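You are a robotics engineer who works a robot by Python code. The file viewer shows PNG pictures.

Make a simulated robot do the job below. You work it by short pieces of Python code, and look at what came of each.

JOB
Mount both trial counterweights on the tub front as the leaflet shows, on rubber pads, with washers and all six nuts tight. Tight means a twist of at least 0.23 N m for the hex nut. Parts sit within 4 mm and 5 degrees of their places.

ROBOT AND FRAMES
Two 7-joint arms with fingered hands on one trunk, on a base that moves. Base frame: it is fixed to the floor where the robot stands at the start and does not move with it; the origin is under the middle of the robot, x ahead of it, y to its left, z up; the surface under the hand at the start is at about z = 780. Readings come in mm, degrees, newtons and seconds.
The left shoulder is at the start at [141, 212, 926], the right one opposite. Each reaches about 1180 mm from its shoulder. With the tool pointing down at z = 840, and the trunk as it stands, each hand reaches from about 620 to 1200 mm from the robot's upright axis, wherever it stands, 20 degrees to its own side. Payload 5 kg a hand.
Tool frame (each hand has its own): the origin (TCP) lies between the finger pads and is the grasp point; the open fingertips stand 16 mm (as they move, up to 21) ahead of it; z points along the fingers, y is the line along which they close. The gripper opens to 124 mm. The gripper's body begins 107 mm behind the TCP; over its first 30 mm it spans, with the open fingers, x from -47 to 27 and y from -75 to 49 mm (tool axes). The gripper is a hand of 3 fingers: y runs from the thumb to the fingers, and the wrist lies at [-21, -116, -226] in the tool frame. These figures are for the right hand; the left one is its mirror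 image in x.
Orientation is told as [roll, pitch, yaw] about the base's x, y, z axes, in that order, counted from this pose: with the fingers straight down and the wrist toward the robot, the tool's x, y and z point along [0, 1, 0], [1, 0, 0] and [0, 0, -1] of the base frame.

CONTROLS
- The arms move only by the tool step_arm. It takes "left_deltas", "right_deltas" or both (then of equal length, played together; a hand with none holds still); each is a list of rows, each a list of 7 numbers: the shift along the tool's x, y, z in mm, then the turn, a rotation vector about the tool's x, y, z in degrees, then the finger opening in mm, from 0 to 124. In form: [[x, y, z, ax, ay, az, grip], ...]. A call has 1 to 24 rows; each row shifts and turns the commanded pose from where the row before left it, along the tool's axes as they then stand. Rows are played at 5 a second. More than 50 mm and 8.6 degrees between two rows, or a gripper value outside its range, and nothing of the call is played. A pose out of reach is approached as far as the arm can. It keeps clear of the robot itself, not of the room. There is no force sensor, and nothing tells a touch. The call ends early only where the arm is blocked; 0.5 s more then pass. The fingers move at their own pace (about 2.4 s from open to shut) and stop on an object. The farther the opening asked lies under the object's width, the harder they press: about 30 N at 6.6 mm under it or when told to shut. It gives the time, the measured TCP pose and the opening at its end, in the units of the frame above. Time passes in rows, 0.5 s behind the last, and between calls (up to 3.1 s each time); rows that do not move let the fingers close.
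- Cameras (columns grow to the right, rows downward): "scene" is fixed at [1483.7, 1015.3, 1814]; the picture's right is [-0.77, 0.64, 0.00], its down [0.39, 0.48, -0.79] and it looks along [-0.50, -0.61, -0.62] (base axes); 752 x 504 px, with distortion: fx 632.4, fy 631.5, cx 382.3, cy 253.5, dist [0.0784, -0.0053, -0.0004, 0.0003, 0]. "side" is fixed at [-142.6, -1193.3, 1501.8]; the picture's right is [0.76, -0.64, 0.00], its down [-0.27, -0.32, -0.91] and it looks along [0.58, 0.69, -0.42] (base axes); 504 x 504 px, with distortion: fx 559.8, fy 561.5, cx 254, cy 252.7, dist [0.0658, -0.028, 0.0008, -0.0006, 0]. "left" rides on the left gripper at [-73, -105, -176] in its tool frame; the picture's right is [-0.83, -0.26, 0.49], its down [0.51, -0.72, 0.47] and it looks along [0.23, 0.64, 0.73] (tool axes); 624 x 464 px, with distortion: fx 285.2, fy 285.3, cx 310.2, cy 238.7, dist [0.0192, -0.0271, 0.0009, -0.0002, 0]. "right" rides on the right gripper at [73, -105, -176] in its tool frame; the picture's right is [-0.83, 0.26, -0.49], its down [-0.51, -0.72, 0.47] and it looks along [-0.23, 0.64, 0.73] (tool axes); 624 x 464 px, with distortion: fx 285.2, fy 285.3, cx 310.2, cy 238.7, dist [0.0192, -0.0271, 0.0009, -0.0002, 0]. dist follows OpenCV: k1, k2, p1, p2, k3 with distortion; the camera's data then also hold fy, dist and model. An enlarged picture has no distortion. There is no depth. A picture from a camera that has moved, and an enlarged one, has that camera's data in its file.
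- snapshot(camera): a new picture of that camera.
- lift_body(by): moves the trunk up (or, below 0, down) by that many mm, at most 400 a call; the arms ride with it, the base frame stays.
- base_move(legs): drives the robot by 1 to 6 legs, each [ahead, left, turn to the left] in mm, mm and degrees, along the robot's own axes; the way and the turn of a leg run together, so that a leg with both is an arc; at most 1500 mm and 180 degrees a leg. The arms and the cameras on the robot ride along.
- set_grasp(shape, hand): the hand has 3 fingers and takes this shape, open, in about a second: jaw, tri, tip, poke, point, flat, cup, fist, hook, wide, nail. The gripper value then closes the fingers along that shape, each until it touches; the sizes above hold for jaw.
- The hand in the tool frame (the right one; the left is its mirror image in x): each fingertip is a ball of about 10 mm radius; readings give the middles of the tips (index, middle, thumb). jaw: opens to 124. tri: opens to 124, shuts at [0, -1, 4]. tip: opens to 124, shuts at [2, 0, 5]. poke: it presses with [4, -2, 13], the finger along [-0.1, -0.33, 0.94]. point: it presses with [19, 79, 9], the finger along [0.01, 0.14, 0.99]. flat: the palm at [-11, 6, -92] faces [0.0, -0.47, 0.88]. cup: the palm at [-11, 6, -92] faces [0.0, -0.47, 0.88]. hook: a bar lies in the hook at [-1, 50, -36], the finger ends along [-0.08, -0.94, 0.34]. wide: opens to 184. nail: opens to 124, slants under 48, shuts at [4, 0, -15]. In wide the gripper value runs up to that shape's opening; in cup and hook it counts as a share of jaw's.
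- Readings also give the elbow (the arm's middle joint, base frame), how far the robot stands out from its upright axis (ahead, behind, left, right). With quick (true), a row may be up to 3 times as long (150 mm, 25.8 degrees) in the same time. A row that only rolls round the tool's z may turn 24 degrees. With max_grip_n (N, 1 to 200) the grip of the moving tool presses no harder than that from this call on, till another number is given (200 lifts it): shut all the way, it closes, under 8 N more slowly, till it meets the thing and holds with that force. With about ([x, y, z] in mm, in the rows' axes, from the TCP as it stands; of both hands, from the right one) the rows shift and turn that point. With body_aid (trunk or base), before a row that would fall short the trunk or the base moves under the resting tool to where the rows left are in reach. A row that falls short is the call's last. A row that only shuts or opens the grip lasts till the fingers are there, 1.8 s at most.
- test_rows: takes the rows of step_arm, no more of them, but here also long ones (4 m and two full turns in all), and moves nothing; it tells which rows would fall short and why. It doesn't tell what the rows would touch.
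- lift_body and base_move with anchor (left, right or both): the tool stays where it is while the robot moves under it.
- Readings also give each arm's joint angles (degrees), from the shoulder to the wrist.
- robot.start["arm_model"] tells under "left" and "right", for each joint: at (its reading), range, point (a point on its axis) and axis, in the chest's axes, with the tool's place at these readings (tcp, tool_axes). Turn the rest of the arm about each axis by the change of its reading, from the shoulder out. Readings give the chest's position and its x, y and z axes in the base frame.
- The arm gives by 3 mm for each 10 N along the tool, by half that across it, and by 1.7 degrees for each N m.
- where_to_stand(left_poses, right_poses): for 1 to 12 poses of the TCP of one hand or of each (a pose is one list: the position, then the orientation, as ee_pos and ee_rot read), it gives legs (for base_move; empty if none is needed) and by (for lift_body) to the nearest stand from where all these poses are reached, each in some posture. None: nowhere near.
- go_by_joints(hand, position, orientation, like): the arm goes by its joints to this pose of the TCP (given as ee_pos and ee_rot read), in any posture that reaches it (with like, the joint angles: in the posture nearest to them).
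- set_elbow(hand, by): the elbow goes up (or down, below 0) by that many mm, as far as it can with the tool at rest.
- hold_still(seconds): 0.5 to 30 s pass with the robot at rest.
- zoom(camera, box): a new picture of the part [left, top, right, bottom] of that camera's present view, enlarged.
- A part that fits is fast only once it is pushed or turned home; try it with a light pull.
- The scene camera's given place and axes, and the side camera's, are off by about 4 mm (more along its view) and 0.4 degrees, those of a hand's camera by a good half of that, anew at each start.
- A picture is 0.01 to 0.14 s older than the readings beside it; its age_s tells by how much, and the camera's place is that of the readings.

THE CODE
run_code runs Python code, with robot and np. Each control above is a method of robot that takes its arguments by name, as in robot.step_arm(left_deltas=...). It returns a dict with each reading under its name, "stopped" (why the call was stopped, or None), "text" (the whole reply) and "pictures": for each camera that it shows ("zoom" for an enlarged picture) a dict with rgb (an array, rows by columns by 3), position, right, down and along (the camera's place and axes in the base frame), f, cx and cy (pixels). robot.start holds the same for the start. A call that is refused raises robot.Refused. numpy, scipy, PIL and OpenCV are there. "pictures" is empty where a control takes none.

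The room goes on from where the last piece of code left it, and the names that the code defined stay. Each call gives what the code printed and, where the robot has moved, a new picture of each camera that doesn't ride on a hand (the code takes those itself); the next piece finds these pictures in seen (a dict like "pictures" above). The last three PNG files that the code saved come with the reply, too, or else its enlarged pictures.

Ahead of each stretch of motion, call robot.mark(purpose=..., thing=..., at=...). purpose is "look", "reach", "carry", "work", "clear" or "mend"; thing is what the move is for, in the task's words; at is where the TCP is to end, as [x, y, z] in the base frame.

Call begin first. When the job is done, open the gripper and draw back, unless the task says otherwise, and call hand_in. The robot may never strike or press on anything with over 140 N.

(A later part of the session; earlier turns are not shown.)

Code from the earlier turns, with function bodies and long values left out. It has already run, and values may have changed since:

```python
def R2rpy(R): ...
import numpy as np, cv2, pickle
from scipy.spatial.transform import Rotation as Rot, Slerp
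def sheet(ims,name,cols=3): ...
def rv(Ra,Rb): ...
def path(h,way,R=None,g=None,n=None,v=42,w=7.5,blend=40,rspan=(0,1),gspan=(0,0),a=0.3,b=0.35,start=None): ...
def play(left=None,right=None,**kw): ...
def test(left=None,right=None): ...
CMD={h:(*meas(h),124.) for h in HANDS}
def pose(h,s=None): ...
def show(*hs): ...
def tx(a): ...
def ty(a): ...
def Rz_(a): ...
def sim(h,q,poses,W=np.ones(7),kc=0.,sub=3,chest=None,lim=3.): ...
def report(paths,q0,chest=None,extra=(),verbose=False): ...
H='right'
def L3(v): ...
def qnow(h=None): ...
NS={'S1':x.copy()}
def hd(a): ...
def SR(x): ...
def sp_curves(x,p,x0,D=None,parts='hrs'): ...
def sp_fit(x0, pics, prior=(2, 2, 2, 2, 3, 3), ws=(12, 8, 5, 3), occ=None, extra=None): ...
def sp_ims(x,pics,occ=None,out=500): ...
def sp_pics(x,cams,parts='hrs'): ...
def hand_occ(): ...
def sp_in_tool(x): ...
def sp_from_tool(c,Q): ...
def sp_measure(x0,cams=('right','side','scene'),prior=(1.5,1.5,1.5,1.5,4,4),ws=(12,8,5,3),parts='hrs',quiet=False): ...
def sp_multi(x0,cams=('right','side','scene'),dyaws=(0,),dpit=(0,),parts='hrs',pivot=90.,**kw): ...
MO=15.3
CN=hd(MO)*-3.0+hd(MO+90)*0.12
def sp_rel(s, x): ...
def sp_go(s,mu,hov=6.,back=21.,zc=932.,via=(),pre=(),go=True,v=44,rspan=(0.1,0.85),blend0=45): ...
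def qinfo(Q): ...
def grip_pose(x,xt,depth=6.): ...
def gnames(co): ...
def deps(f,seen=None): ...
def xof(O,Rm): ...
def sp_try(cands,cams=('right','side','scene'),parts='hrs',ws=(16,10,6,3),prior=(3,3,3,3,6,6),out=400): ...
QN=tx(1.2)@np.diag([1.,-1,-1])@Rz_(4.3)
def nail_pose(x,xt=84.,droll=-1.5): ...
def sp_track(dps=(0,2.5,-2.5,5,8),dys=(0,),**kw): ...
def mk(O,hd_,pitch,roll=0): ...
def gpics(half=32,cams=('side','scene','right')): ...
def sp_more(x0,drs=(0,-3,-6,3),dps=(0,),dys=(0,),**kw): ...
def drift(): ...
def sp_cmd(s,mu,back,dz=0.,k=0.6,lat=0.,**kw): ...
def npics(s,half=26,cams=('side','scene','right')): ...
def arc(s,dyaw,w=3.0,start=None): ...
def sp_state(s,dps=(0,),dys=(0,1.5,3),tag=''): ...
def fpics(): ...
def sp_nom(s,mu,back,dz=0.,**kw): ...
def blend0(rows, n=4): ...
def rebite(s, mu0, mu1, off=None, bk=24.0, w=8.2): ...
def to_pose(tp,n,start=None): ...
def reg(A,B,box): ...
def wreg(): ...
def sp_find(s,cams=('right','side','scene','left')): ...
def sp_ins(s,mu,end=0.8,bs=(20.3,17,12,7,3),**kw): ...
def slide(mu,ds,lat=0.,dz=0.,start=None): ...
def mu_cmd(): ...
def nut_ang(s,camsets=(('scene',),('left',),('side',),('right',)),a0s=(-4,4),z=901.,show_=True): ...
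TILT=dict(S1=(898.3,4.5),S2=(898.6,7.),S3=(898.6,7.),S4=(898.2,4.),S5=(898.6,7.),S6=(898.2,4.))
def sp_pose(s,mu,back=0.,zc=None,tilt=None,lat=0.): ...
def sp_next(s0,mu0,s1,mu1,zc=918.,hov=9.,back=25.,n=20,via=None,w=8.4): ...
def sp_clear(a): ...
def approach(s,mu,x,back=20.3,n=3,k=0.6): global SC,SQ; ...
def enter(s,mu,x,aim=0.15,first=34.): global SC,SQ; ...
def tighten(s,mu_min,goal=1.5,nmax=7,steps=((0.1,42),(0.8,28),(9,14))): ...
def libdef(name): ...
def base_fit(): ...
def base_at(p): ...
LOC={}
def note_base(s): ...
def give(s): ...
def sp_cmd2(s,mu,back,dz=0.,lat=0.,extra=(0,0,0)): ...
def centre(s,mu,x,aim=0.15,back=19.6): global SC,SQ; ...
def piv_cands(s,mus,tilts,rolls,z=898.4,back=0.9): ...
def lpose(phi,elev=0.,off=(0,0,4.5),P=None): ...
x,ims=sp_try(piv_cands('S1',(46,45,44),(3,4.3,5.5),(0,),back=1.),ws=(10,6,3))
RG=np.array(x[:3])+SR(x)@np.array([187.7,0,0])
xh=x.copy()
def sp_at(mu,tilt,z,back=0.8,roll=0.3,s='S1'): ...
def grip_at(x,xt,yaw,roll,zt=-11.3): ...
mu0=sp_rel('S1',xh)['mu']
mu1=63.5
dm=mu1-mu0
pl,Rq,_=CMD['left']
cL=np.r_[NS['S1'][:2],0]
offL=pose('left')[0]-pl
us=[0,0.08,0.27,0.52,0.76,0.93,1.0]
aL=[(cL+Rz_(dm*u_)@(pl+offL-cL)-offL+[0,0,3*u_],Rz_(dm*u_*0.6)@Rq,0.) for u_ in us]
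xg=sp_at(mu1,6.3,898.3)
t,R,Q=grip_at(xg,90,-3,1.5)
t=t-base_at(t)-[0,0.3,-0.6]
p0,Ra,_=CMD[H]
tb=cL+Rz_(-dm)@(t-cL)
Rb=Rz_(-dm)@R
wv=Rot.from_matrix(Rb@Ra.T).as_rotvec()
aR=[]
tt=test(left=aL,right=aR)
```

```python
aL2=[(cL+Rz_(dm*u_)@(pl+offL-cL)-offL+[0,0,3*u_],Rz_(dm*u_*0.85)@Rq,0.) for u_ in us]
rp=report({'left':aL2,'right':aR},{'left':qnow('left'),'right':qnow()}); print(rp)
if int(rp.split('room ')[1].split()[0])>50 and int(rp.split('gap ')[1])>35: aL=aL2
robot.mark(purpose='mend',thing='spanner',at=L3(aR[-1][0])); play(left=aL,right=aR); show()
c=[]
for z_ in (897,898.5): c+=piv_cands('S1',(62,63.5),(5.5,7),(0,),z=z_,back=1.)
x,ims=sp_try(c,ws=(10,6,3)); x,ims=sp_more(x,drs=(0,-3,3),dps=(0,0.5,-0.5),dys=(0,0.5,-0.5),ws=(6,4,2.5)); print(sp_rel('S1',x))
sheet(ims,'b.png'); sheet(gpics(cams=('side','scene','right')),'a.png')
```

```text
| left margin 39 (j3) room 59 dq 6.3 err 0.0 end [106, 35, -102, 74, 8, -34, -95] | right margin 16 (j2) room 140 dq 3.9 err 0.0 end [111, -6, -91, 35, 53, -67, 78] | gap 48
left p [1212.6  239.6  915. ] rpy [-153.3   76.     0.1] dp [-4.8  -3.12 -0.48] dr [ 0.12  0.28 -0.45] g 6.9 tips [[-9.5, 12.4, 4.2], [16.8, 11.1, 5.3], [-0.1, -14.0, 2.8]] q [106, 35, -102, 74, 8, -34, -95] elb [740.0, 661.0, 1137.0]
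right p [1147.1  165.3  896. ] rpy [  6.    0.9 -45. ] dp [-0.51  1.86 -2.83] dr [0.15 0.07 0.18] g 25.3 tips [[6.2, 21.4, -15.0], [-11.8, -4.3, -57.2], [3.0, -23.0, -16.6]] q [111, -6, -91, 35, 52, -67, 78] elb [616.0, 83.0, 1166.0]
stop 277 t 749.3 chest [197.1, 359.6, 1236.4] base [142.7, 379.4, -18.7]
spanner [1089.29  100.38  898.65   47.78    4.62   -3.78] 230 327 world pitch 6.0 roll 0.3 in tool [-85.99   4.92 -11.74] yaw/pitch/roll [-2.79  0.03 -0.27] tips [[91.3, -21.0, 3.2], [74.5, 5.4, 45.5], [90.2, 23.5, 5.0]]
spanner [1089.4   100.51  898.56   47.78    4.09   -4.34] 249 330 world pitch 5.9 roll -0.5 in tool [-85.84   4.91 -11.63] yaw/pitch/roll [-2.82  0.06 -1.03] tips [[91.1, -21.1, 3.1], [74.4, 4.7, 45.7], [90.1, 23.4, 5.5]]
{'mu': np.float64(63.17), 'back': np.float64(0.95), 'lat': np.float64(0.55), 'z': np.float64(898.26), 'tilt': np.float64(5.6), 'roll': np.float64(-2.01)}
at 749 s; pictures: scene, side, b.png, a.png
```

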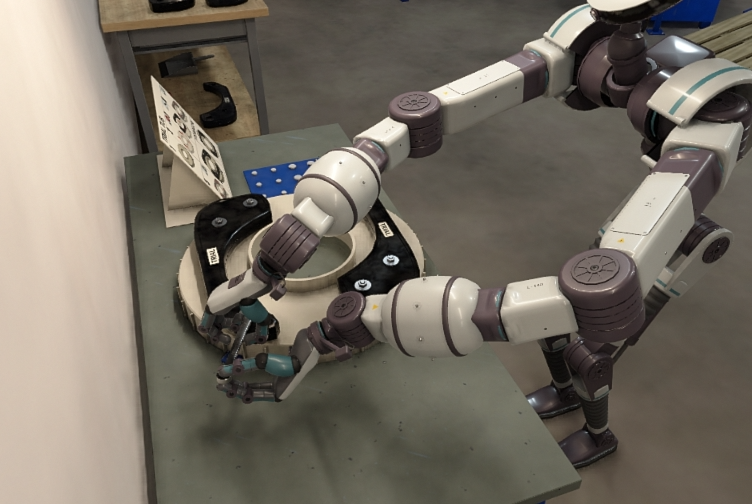

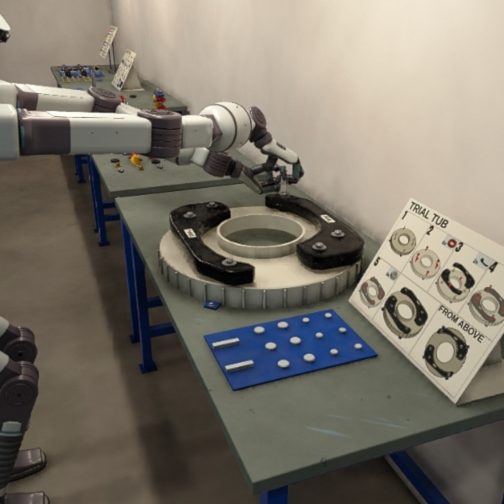

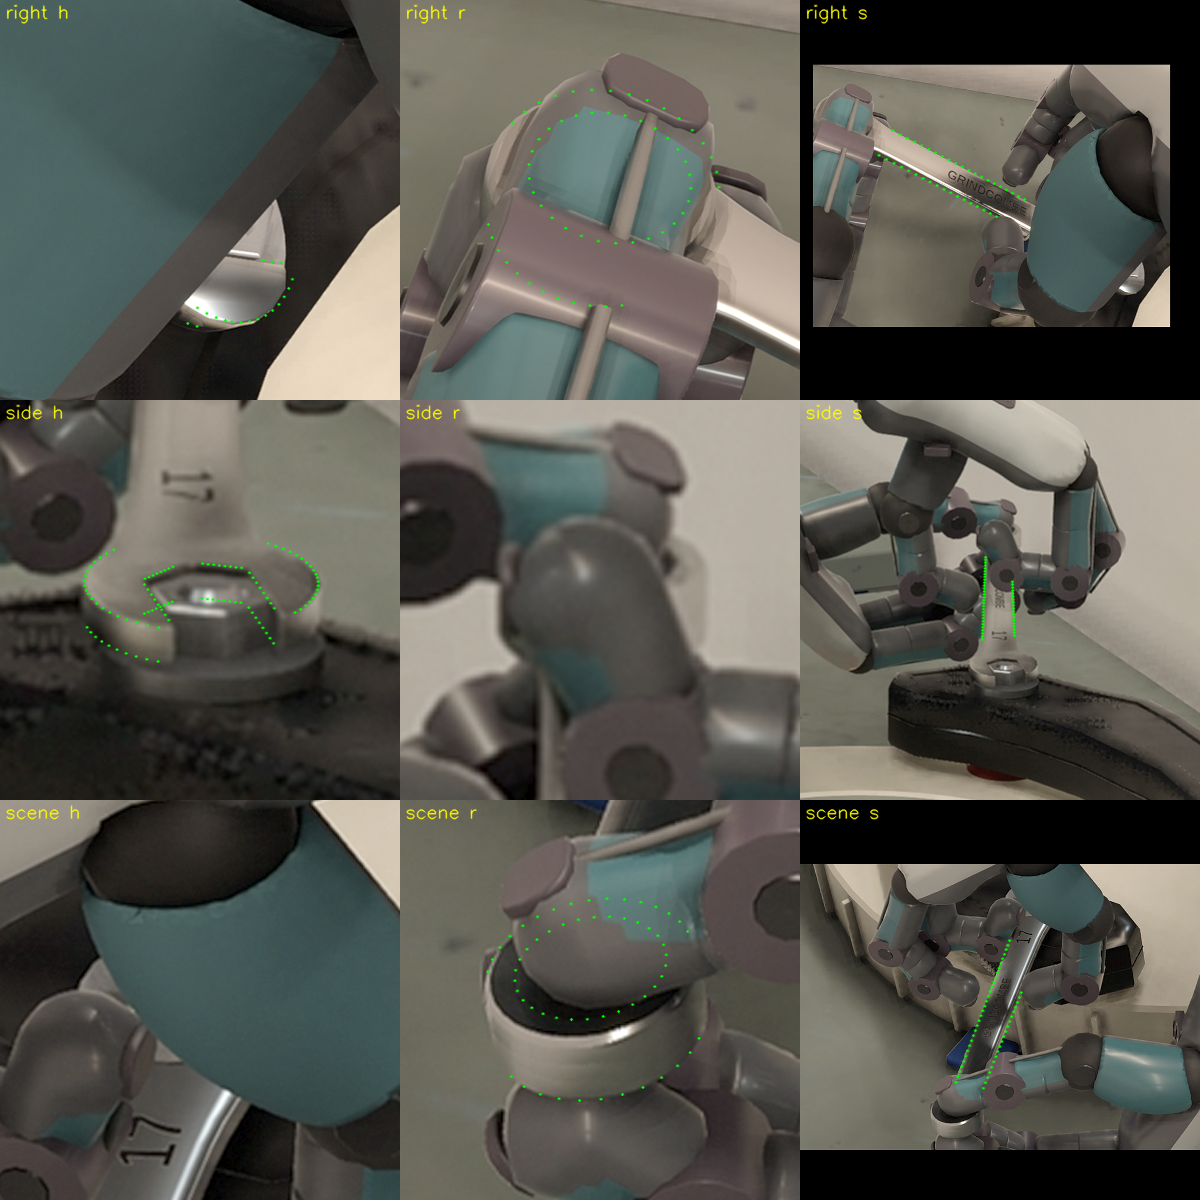

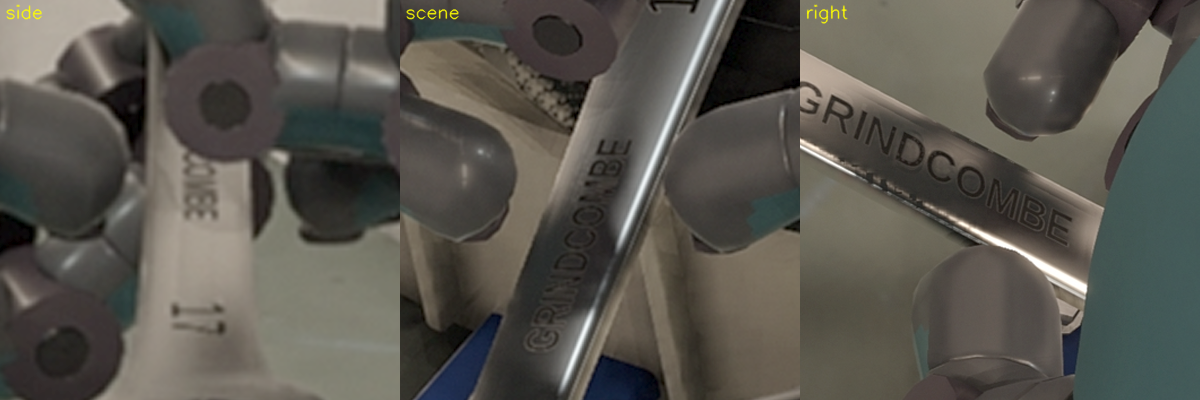

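```python
robot.mark(purpose='mend',thing='spanner',at=L3(CMD[H][0]))
play(right=[(CMD[H][0],CMD[H][1],0.)],max_grip_n=18); show()
x,ims=sp_more(x,drs=(0,-3,3),dps=(0,0.7,-0.7),dys=(0,0.7,-0.7),ws=(8,5,3)); print(sp_rel('S1',x))
sheet(ims,'b.png'); sheet(gpics(cams=('side','scene','right')),'a.png')
```

```text
left p [1211.9  240.4  914.3] rpy [-153.3   76.1   -0. ] dp [-5.47 -2.4  -1.14] dr [ 0.11  0.31 -0.5 ] g 7.9 tips [[-9.5, 12.4, 4.2], [15.4, 11.0, 4.0], [-0.2, -13.0, 2.9]] q [106, 35, -102, 74, 8, -34, -95] elb [740.0, 661.0, 1136.0]
right p [1147.2  164.5  896.4] rpy [  6.    0.8 -45. ] dp [-0.43  1.11 -2.41] dr [0.14 0.01 0.15] g 11.0 tips [[5.7, 14.6, -14.7], [-11.6, -3.7, -59.6], [3.1, -17.7, -17.2]] q [111, -6, -91, 35, 52, -67, 78] elb [615.0, 80.0, 1164.0]
stop 278 t 750.6 chest [196.9, 359.5, 1236.4] base [142.7, 379.4, -18.7]
spanner [1089.29  100.34  898.67   48.14    4.     -4.1 ] 211 307 world pitch 5.7 roll -0.4 in tool [-85.59   4.41 -11.32] yaw/pitch/roll [-3.21  0.31 -0.88] tips [[90.6, -15.3, 3.6], [74.1, 3.2, 48.7], [89.8, 17.0, 6.6]]
{'mu': np.float64(63.53), 'back': np.float64(0.76), 'lat': np.float64(0.55), 'z': np.float64(898.39), 'tilt': np.float64(5.41), 'roll': np.float64(-1.88)}
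at 751 s; pictures: scene, side, b.png, a.png
```

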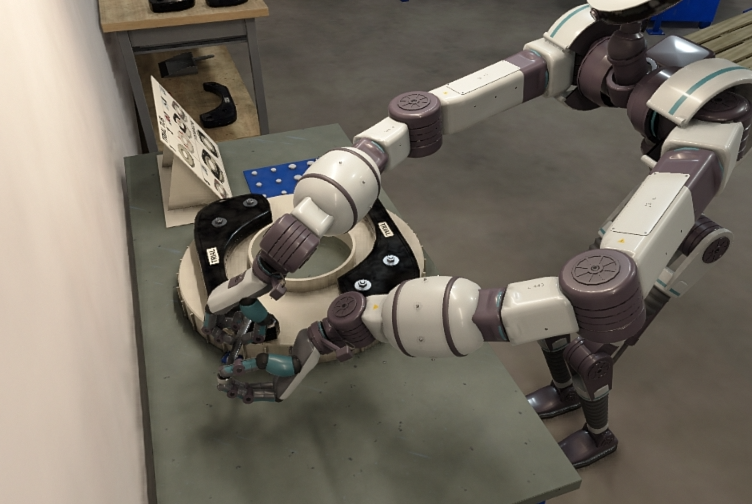

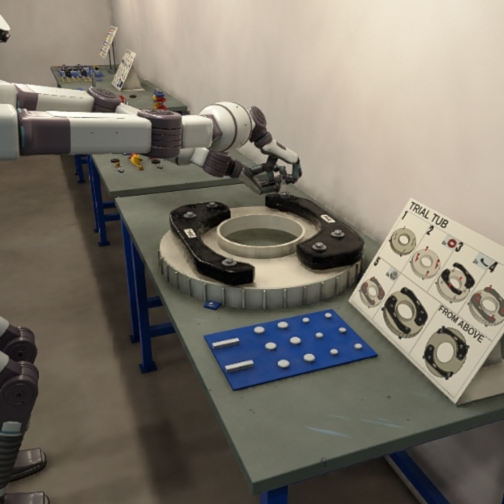

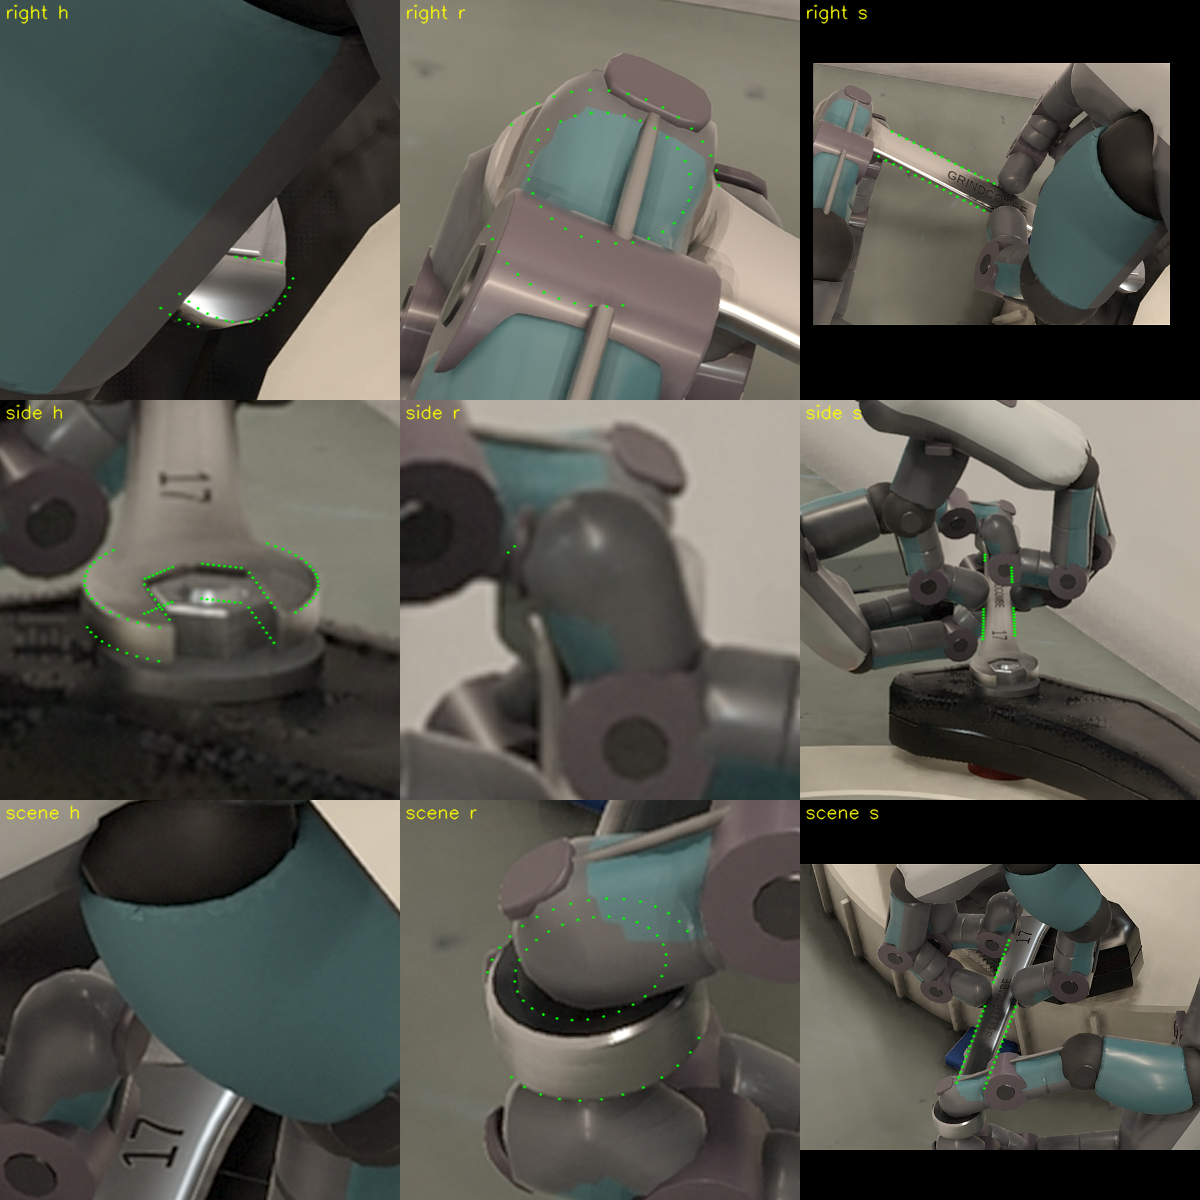

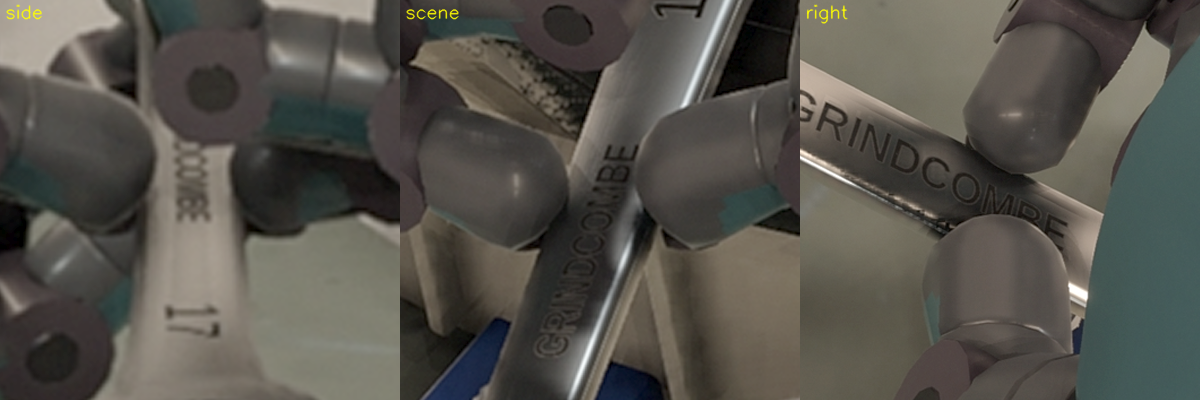

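```python
SC,SQ=sp_in_tool(x); SQ=SQ@tx(0.7); xh=x.copy()
TILT['S1']=(898.9,5.)
LOC['S1']=[np.array([0.2,0.1,-0.9]),np.array([0.,-0.2,-0.7])]
def rebite2(s,mu0,mu1,bk=25.,w=8.2,zl=2.):
    rows=[sp_cmd2(s,mu0+0.3,1.,-0.4),sp_cmd2(s,mu0,6,-0.2),sp_cmd2(s,mu0,14,0.5),sp_cmd2(s,mu0+0.5,22,1.5),sp_cmd2(s,mu0+3.5,bk+1,zl)]
    d=mu1-mu0-3.5; mid_=d-6.5-6.5-2.5; n=int(np.ceil(mid_/w)); steps=[6.5]+[mid_/n]*n+[6.5,2.5]; m=mu0+3.5
    for i,u in enumerate(steps):
        m+=u; last=i==len(steps)-1; rows.append(sp_cmd2(s,m,bk-1.5 if last else bk+1,1. if last else zl))
    return rows
aR0=rebite2('S1',59.6,119.6); print(len(aR0),'first step',((aR0[0][0]-CMD[H][0])@CMD[H][1]).round(1),rv(CMD[H][1],aR0[0][1]).round(1))
pl,Rq,_=CMD['left']
for tgt in ([960,520,965],[900,560,975],[1000,560,975]):
    aL=path('left',[pl-Rq[:,2]*70+[0,25,8],tgt],Rq,46,n=17,v=45,blend=60,a=0.35,b=0.45,start=(pl,Rq,46.))
    aR=[CMD[H]]*(len(aL)-len(aR0)+1)+aR0; aL=aL+[aL[-1]]
    print(tgt,len(aL),len(aR),report({'left':aL,'right':aR},{'left':qnow('left'),'right':qnow()}),test(left=aL,right=aR)[:30].replace('\n',' '))
    ql=sim('left',qnow('left'),aL)[-1][0]
    for s,m0,m1 in (('S1',120,70),('S5',67,30),('S4',102,60)):
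        tp=sp_nom(s,m0,24); b=to_pose(tp,12,start=aR[-1])+[sp_nom(s,m0,0)]; b+=arc(s,m1-m0,w=8,start=b[-1])
        print('    ',s,report({'left':[aL[-1]]*len(b),'right':b},{'left':ql,'right':sim(H,qnow(),aR)[-1][0]}).split('|',2)[2])
```

```text
13 first step [-0.1  6.4  1.3] [ 0.3  1.2 -3.5]
[960, 520, 965] 18 18  | left margin 19 (j4) room 60 dq 4.9 err 0.0 end [104, 81, -104, 125, -5, -41, -92] | right margin 4 (j2) room 149 dq 12.3 err 0.0 end [109, 13, -86, 65, 70, -53, 27] | gap 74 every row is in reach left fin
     S1  right margin 19 (j2) room 146 dq 8.6 err 0.0 end [111, -3, -91, 39, 54, -66, 72] | gap 287
     S5  right margin 6 (j6) room 142 dq 9.0 err 0.0 end [106, 10, -86, 82, 47, -108, 129] | gap 157
     S4  right margin 10 (j6) room 133 dq 6.6 err 0.0 end [103, 22, -87, 111, 42, -104, 114] | gap 185
[900, 560, 975] 18 18  | left margin 11 (j4) room 60 dq 5.7 err 0.0 end [103, 90, -104, 132, -9, -40, -92] | right margin 4 (j2) room 149 dq 12.3 err 0.0 end [109, 13, -86, 65, 70, -53, 27] | gap 75 every row is in reach left fin
     S1  right margin 19 (j2) room 146 dq 8.6 err 0.0 end [111, -3, -91, 39, 54, -66, 72] | gap 334
     S5  right margin 6 (j6) room 142 dq 9.0 err 0.0 end [106, 10, -86, 82, 47, -108, 129] | gap 202
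     S4  right margin 10 (j6) room 133 dq 6.6 err 0.0 end [103, 22, -87, 111, 42, -104, 114] | gap 220
[1000, 560, 975] 18 18  | left margin 24 (j4) room 60 dq 4.7 err 0.0 end [107, 83, -103, 119, -2, -33, -95] | right margin 4 (j2) room 149 dq 12.3 err 0.0 end [109, 13, -86, 65, 70, -53, 27] | gap 74 every row is in reach left fin
     S1  right margin 19 (j2) room 146 dq 8.6 err 0.0 end [111, -3, -91, 39, 54, -66, 72] | gap 306
     S5  right margin 6 (j6) room 142 dq 9.0 err 0.0 end [106, 10, -86, 82, 47, -108, 129] | gap 185
     S4  right margin 10 (j6) room 133 dq 6.6 err 0.0 end [103, 22, -87, 111, 42, -104, 114] | gap 223
at 751 s; pictures: scene, side
```

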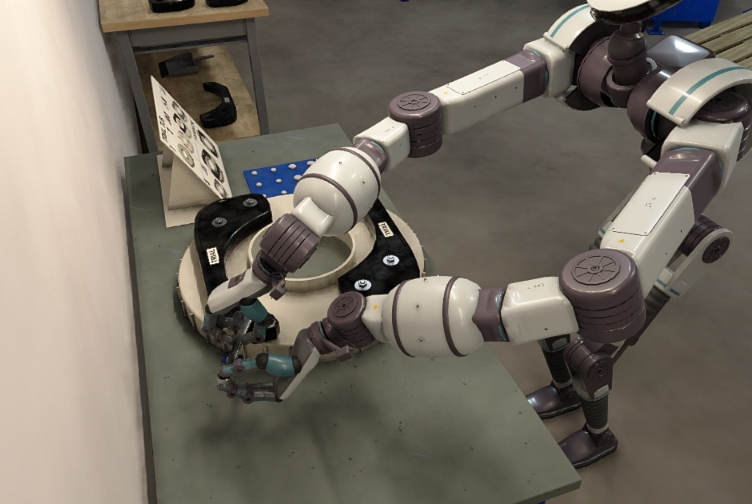

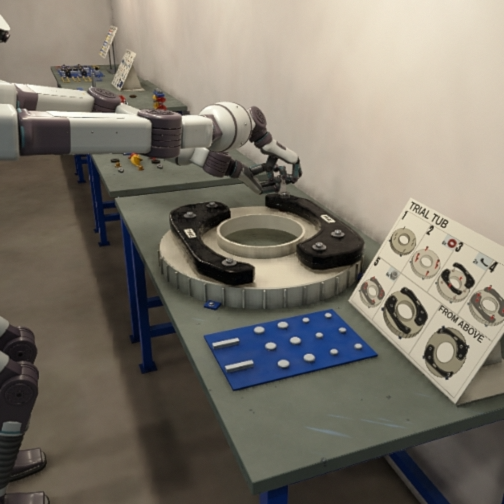

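```python
robot.mark(purpose='clear',thing='spanner',at=[1000,560,975])
play(left=[(pl,Rq,46.)]); show()
x,ims=sp_more(xh,drs=(0,-3,3),dps=(0,0.7,-0.7),dys=(0,0.7,-0.7),ws=(8,5,3)); print(sp_rel('S1',x))
sheet(ims,'b.png')
```

```text
left p [1213.   240.4  914.7] rpy [-153.6   75.9   -0.2] dp [-4.36 -2.4  -0.82] dr [ 0.05  0.17 -0.47] g 47.1 tips [[-9.4, 32.4, 5.2], [14.9, 32.6, 4.8], [0.1, -34.0, 3.3]] q [106, 35, -102, 74, 8, -34, -95] elb [741.0, 661.0, 1138.0]
right p [1147.6  164.8  895.8] rpy [  5.9   0.8 -45. ] dp [-0.02  1.4  -3.  ] dr [0.1  0.05 0.14] g 8.9 tips [[5.8, 12.6, -13.2], [-11.8, -4.8, -62.2], [3.1, -17.7, -17.2]] q [111, -6, -91, 35, 52, -67, 78] elb [614.0, 80.0, 1165.0]
stop 279 t 752.4 chest [197.2, 359.6, 1236.4] base [142.7, 379.4, -18.7]
spanner [1089.76  100.68  898.47   48.46    3.77   -3.07] 227 297 world pitch 4.9 roll 0.2 in tool [-85.48   4.44 -11.62] yaw/pitch/roll [-3.5   1.11 -0.31] tips [[90.6, -13.7, 3.3], [73.1, 4.5, 52.0], [89.6, 16.7, 7.4]]
{'mu': np.float64(63.8), 'back': np.float64(1.27), 'lat': np.float64(0.26), 'z': np.float64(898.22), 'tilt': np.float64(4.74), 'roll': np.float64(-1.09)}
at 752 s; pictures: scene, side, b.png
```

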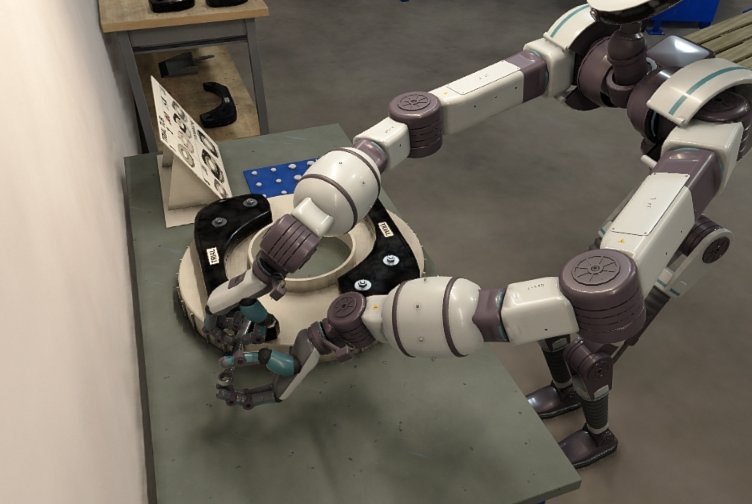

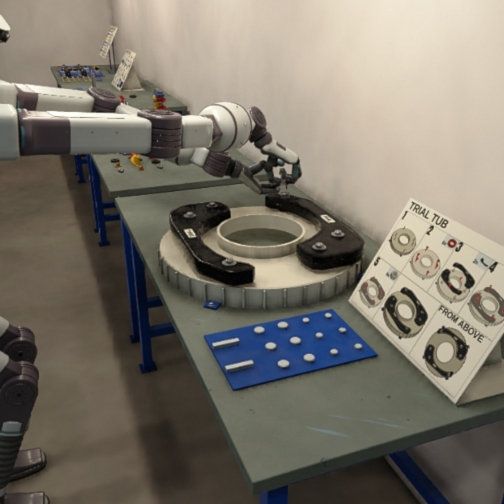

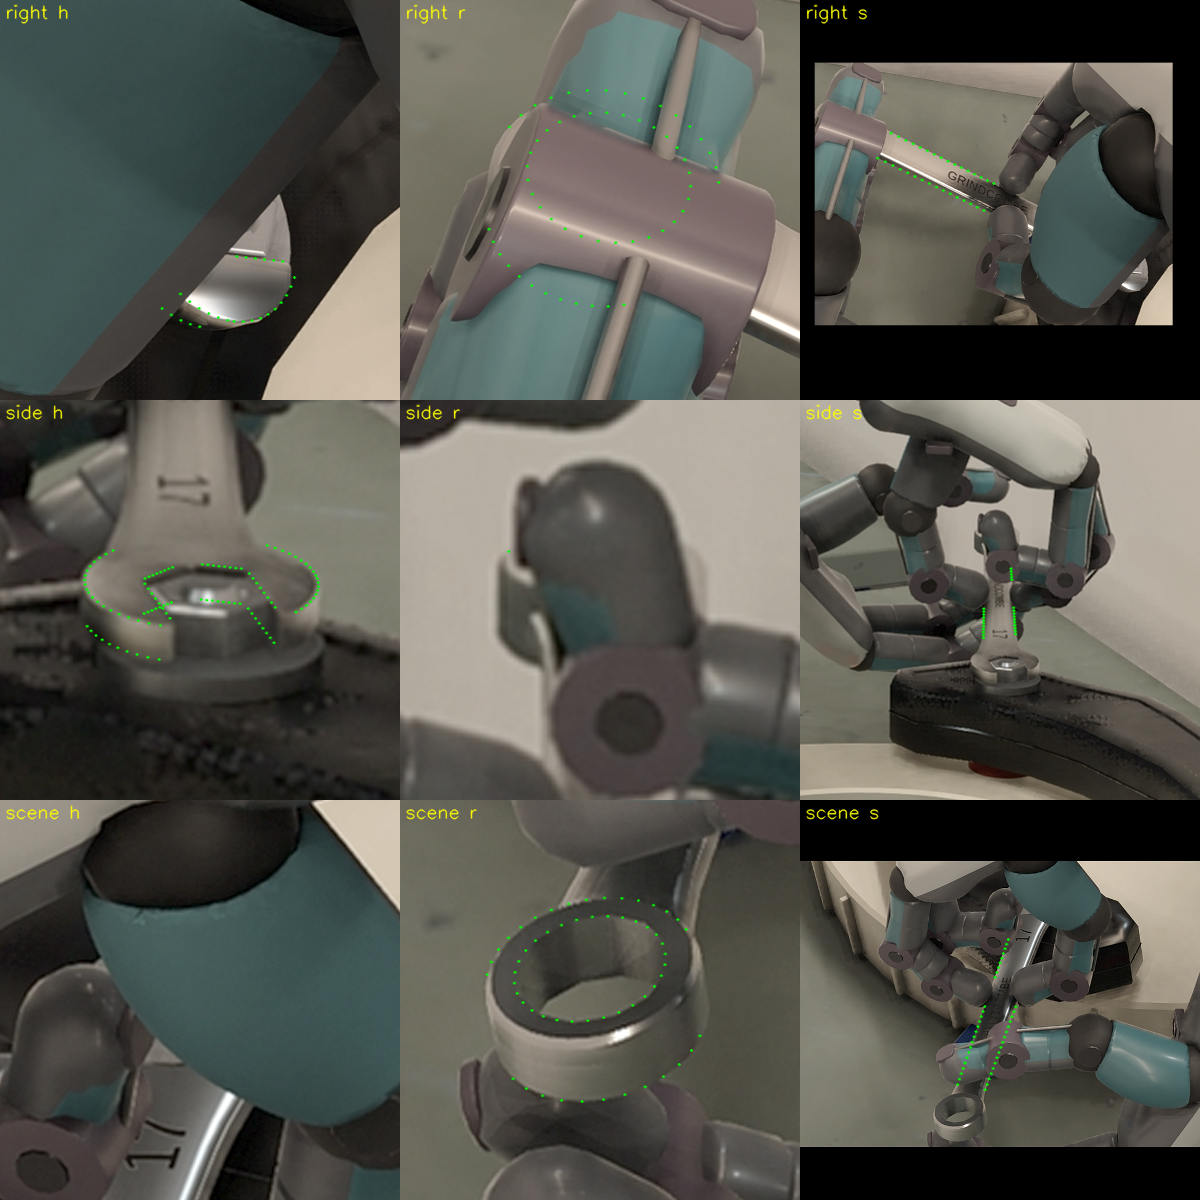

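```python
SC,SQ=sp_in_tool(x); SQ=SQ@tx(0.5)
TILT['S1']=(898.9,5.3); LOC['S1']=[np.array([0.2,0.1,-0.9]),np.array([0.,-0.2,-0.7]),np.array([0.4,-0.4,-1.1])]
seq=[(60.6,1.3,-0.4),(60.2,4.5,0.8),(60.2,9,4.5),(60.5,13.5,10),(64,18,12),(71,23,11),(79,26,8),(87,27,5),(95,27,3),(103,26.5,2.5),(111,26,2),(117,25,1.5),(119.8,23.5,1.)]
aR0=[sp_cmd2('S1',*q) for q in seq]
aL=path('left',[pl-Rq[:,2]*70+[0,25,8],[1000,560,975]],Rq,46,n=17,v=45,blend=60,a=0.35,b=0.45,start=(pl,Rq,46.))
aR=[CMD[H]]*(len(aL)-len(aR0)+1)+aR0; aL=aL+[aL[-1]]
print('first step',((aR0[0][0]-CMD[H][0])@CMD[H][1]).round(1),rv(CMD[H][1],aR0[0][1]).round(1),sp_clear(aR0))
print(report({'left':aL,'right':aR},{'left':qnow('left'),'right':qnow()})); tt=test(left=aL,right=aR); print(tt[:30])
print('ring to left TCP',[int(np.linalg.norm(qb[0]+qb[1]@(SC+SQ@np.array([187.7,0,0]))-qa[0])) for qa,qb in zip(aL,aR)])
if 'every row' in tt:
    robot.mark(purpose='mend',thing='spanner',at=L3(aR[-1][0])); play(left=aL,right=aR); show(); note_base('S1'); print(LOC['S1'][-1])
    x,ims=sp_find('S1',cams=('right','side','scene'))
    NS['S1'][3]=29.8; o=nut_ang('S1',(('scene',),('side',),('right',)))
    sheet(ims[:1]+ims[3:4]+ims[6:7]+o,'b.png')
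```

```text
first step [ 0.3  5.6 -0.2] [ 0.8  0.3 -3.2] [(0, 'S1', 0, 13, 896.5), (1, 'S1', 0, 11, 897.7), (2, 'S1', 0, 7, 901.4), (3, 'S1', 0, 5, 906.9), (4, 'S1', 0, 7, 908.9), (5, 'S1', 0, 10, 907.9), (6, 'S1', 0, 13, 904.9), (7, 'S1', 0, 13, 901.9), (8, 'S1', 0, 13, 899.9), (9, 'S1', 0, 13, 899.4), (10, 'S1', 0, 12, 898.9), (11, 'S1', 0, 11, 898.4), (12, 'S1', 0, 10, 897.9)]
 | left margin 24 (j4) room 60 dq 4.7 err 0.0 end [107, 83, -103, 119, -2, -33, -95] | right margin 12 (j2) room 149 dq 9.1 err 0.0 end [108, 13, -86, 65, 71, -53, 27] | gap 74
every row is in reach
left fin
ring to left TCP [6, 17, 37, 63, 93, 136, 168, 198, 226, 244, 248, 249, 251, 254, 257, 261, 265, 267]
left p [996.  558.3 976.1] rpy [-153.5   75.9    0.4] dp [-3.97 -1.65  1.08] dr [0.08 0.15 0.  ] g 47.6 tips [[-9.4, 32.4, 5.2], [14.9, 32.6, 4.8], [0.1, -34.0, 3.3]] q [105, 83, -102, 120, -2, -33, -96] elb [518.0, 969.0, 1199.0]
right p [1053.6  204.6  897.8] rpy [ 6.3  1.5 10.7] dp [-0.81  2.35 -2.34] dr [ 0.11  0.12 -0.16] g 4.7 tips [[6.6, 12.3, -13.1], [-11.9, -2.9, -69.4], [2.2, -17.5, -15.0]] q [108, 13, -86, 65, 71, -53, 28] elb [561.0, -67.0, 1150.0]
stop 280 t 756.5 chest [197.5, 360.3, 1237.5] base [142.7, 379.4, -18.7]
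[-0.23  0.81 -0.73]
spanner [1072.35  117.74  904.97  104.4    -2.32   16.28] 175 319 world pitch 1.8 roll 16.3 in tool [-87.46   2.07 -16.9 ] yaw/pitch/roll [-3.47  4.6  14.99] tips [[93.3, -14.4, 7.7], [71.3, 15.7, 56.3], [90.5, 15.0, 1.5]]
spanner [1071.99  117.86  904.65  103.98   -2.12   15.99] 189 309 world pitch 1.8 roll 16.0 in tool [-87.3    1.74 -16.54] yaw/pitch/roll [-3.05  4.58 14.67] tips [[93.2, -14.0, 7.9], [71.1, 15.7, 56.6], [90.2, 15.4, 1.8]]
S1 {'mu': 118.5, 'back': 23.16, 'lat': 4.13, 'z': 904.37, 'tilt': 5.91, 'roll': 14.96}
(('scene',), [1088.16, 96.79, 901.01, 32.37, -0.0, 0.03], array([-111.24,   13.8 ,  -15.84]))
(('scene',), [1088.14, 96.81, 901.01, 32.56, -0.0, 0.02], array([-111.22,   13.77,  -15.84]))
(('side',), [1088.19, 97.0, 901.28, 33.63, 0.04, -0.02], array([-111.01,   13.86,  -16.09]))
(('side',), [1088.23, 96.99, 901.25, 33.7, 0.04, -0.02], array([-111.03,   13.9 ,  -16.06]))
(('right',), [1088.64, 97.24, 901.03, 28.53, -0.01, -3.22], array([-110.88,   14.35,  -15.84]))
(('right',), [1088.52, 97.37, 901.04, 34.36, -0.03, -1.63], array([-110.74,   14.26,  -15.83]))
at 757 s; pictures: scene, side, b.png
```

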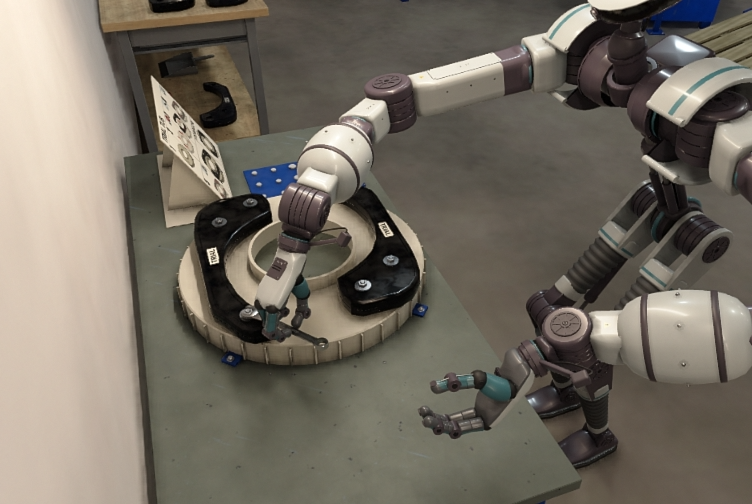

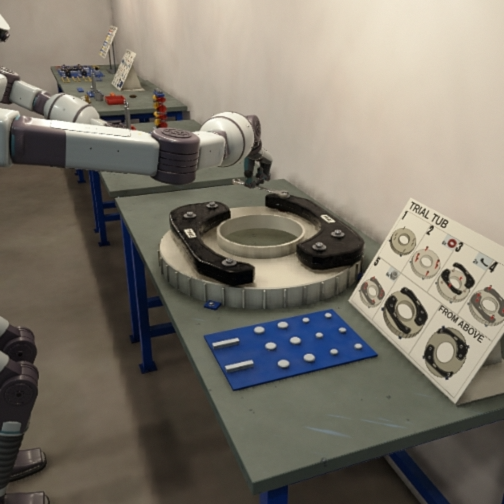

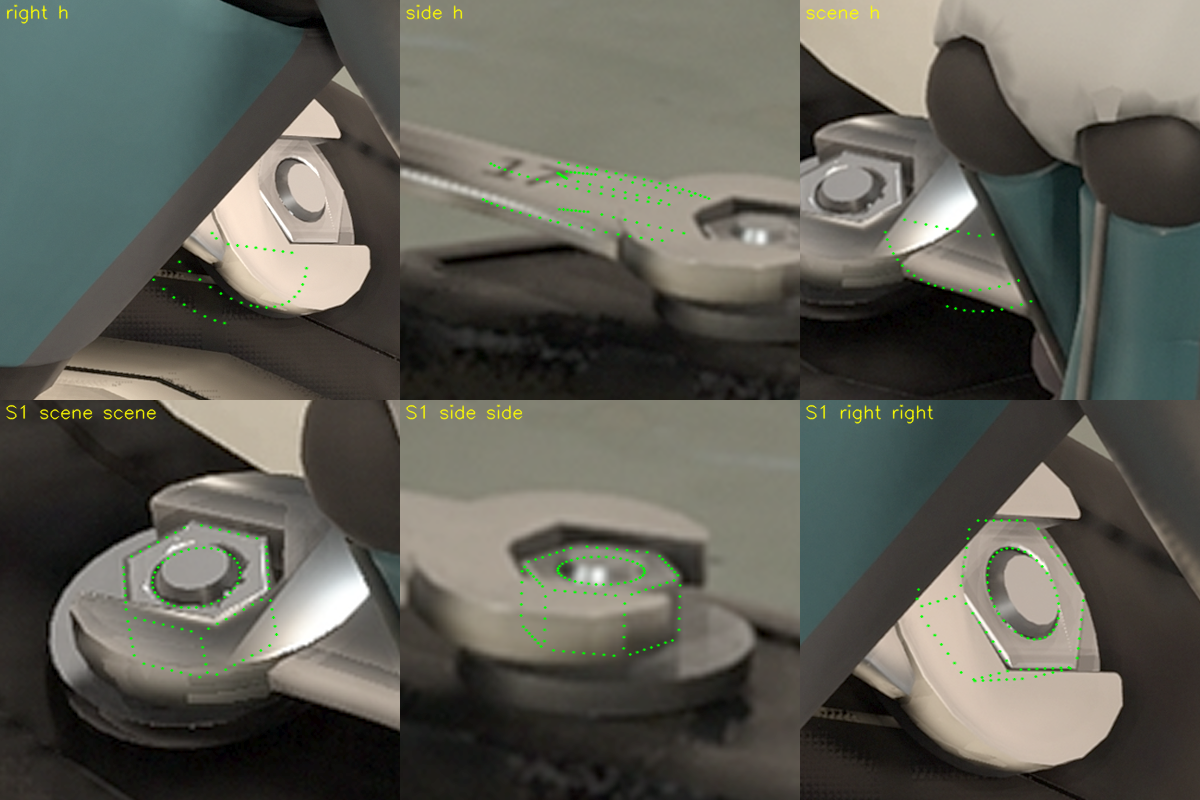

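```python
c=[]
for z_,b_ in ((899,1),(900.5,2),(899,3)): c+=piv_cands('S1',(120,122,124,126),(2.5,4,5.5),(0,),z=z_,back=b_)
x,ims=sp_try(c,ws=(10,6,3)); x,ims=sp_more(x,drs=(0,-3,3,-6,6),dps=(0,0.5,-0.5),dys=(0,0.5,-0.5),ws=(6,4,2.5)); print(sp_rel('S1',x))
sheet(ims,'b.png'); sheet(gpics(cams=('side','scene','right')),'a.png')
```

```text
spanner [1086.38  100.35  899.8   107.88    4.1    -2.13] 379 502 world pitch 3.2 roll -3.3 in tool [-107.57   12.74  -14.19] yaw/pitch/roll [-7.32  3.19 -4.35] tips [[113.2, -14.4, 4.2], [93.7, -0.9, 60.6], [112.5, 15.5, 8.2]]
spanner [1086.09  100.11  899.95  107.73    4.21   -2.72] 392 492 world pitch 3.2 roll -3.9 in tool [-107.74   12.41  -14.35] yaw/pitch/roll [-7.19  3.25 -4.95] tips [[113.3, -14.6, 4.0], [93.7, -1.6, 60.5], [112.6, 15.3, 8.3]]
{'mu': np.float64(123.11), 'back': np.float64(0.82), 'lat': np.float64(-0.09), 'z': np.float64(899.83), 'tilt': np.float64(2.05), 'roll': np.float64(-4.58)}
at 757 s; pictures: b.png, a.png
```

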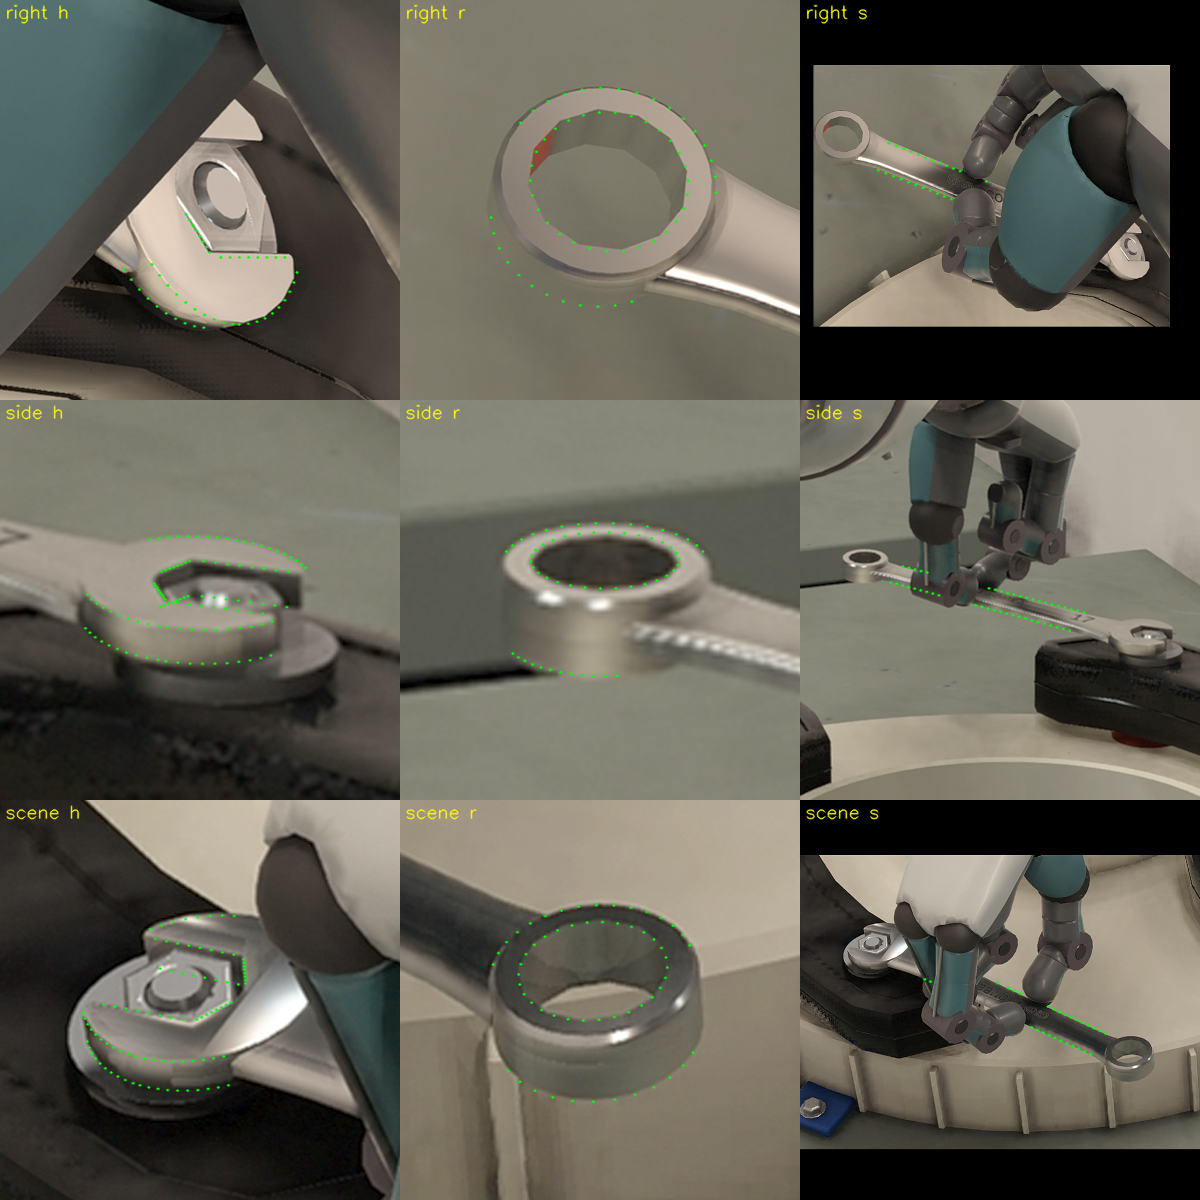

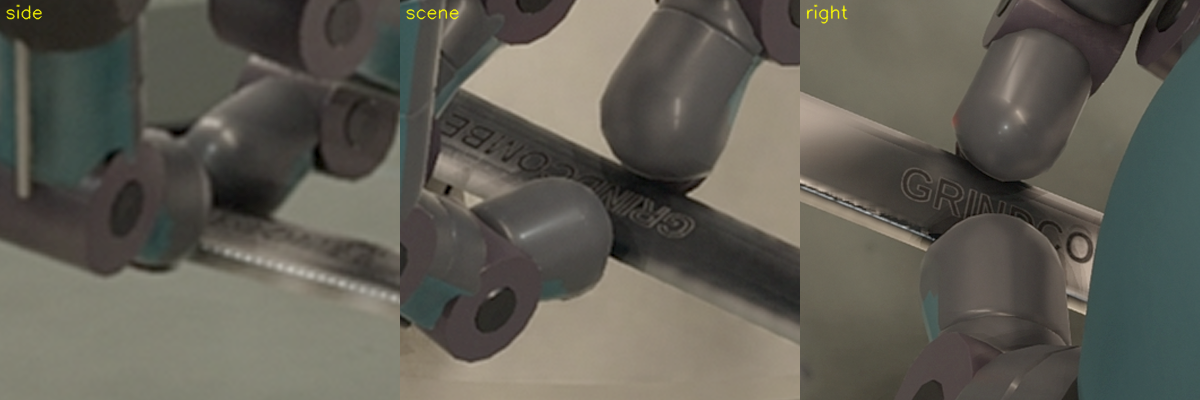

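```python
xh=x.copy(); SCn,SQn=sp_in_tool(x)
for dr in (0,-4):
    SQ=SQn@tx(dr); SC=SCn+SQn[:,0]*21.5; print(SC.round(1),qinfo(SQ))
    tp=sp_cmd2('S1',123,0.5); a=to_pose(tp,5)
    for d in (-45,-50,-55,-60,-65):
        b=a+arc('S1',d,w=6,start=a[-1]); e=b[-1]; rad=[(e[0]+np.array([0,0,z_])+b_*hd(123+d),e[1],0.) for z_,b_ in ((0,6),(1.5,15),(7,24))]
        print('  ',123+d,report({H:b},{H:qnow()})[8:],'| out',report({H:b+rad},{H:qnow()})[8:])
    b=a+[sp_cmd2('S1',m,24) for m in np.arange(123,184,6.)]+[sp_cmd2('S1',183,b_) for b_ in (12,0)]; print('   183',report({H:b},{H:qnow()})[8:],test(right=b)[:30].replace('\n',' '))
```

```text
[-86.4   9.7 -13.1] [-7.19  3.25 -4.95]
   78  margin 22 (j2) room 150 dq 7.1 err 0.0 end [112, -1, -90, 41, 62, -65, 67] | out  margin 19 (j2) room 150 dq 7.1 err 0.0 end [112, -4, -90, 39, 62, -65, 67]
   73  margin 20 (j2) room 150 dq 6.9 err 0.0 end [112, -3, -90, 38, 61, -66, 71] | out  margin 16 (j2) room 150 dq 6.9 err 0.0 end [112, -6, -90, 34, 61, -66, 70]
   68  margin 17 (j2) room 150 dq 6.8 err 0.0 end [112, -5, -91, 33, 61, -67, 73] | out  margin 13 (j2) room 150 dq 6.8 err 0.0 end [112, -10, -90, 26, 61, -66, 71]
   63  margin 14 (j2) room 150 dq 7.3 err 0.0 end [112, -8, -91, 27, 60, -68, 76] | out  margin 5 (j2) room 150 dq 9.3 err 0.0 end [112, -18, -89, 10, 62, -65, 68]
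   58  margin 9 (j2) room 150 dq 7.1 err 0.0 end [112, -13, -91, 17, 60, -68, 76] | out  margin 5 (j2) room 150 dq 7.1 err 6.8 end [112, -18, -92, 10, 63, -65, 73]
   183  margin 32 (j2) room 150 dq 8.1 err 0.0 end [107, 9, -75, 40, 103, -80, -59] every row is in reach right fi
[-86.4   9.7 -13.1] [-7.19  3.25 -8.92]
   78  margin 19 (j2) room 151 dq 6.7 err 0.0 end [112, -3, -90, 35, 67, -65, 61] | out  margin 16 (j2) room 151 dq 6.7 err 0.0 end [112, -6, -90, 32, 68, -66, 61]
   73  margin 17 (j2) room 151 dq 6.5 err 0.0 end [112, -6, -90, 31, 67, -66, 65] | out  margin 13 (j2) room 151 dq 6.5 err 0.0 end [113, -10, -90, 25, 67, -66, 63]
   68  margin 14 (j2) room 151 dq 6.4 err 0.0 end [112, -9, -91, 25, 66, -67, 67] | out  margin 5 (j2) room 151 dq 7.8 err 0.3 end [113, -17, -89, 10, 68, -65, 60]
   63  margin 9 (j2) room 151 dq 7.8 err 0.0 end [112, -14, -90, 14, 67, -67, 67] | out  margin 6 (j2) room 151 dq 7.8 err 6.4 end [113, -17, -91, 11, 68, -66, 66]
   58  margin 8 (j2) room 151 dq 7.3 err 5.5 end [112, -15, -90, 12, 65, -67, 71] | out  margin 5 (j2) room 151 dq 7.3 err 12.4 end [113, -18, -94, 9, 70, -66, 71]
   183  margin 30 (j2) room 151 dq 7.5 err 0.0 end [108, 8, -77, 40, 100, -81, -58] every row is in reach right fi
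at 757 s; pictures: scene, side
```

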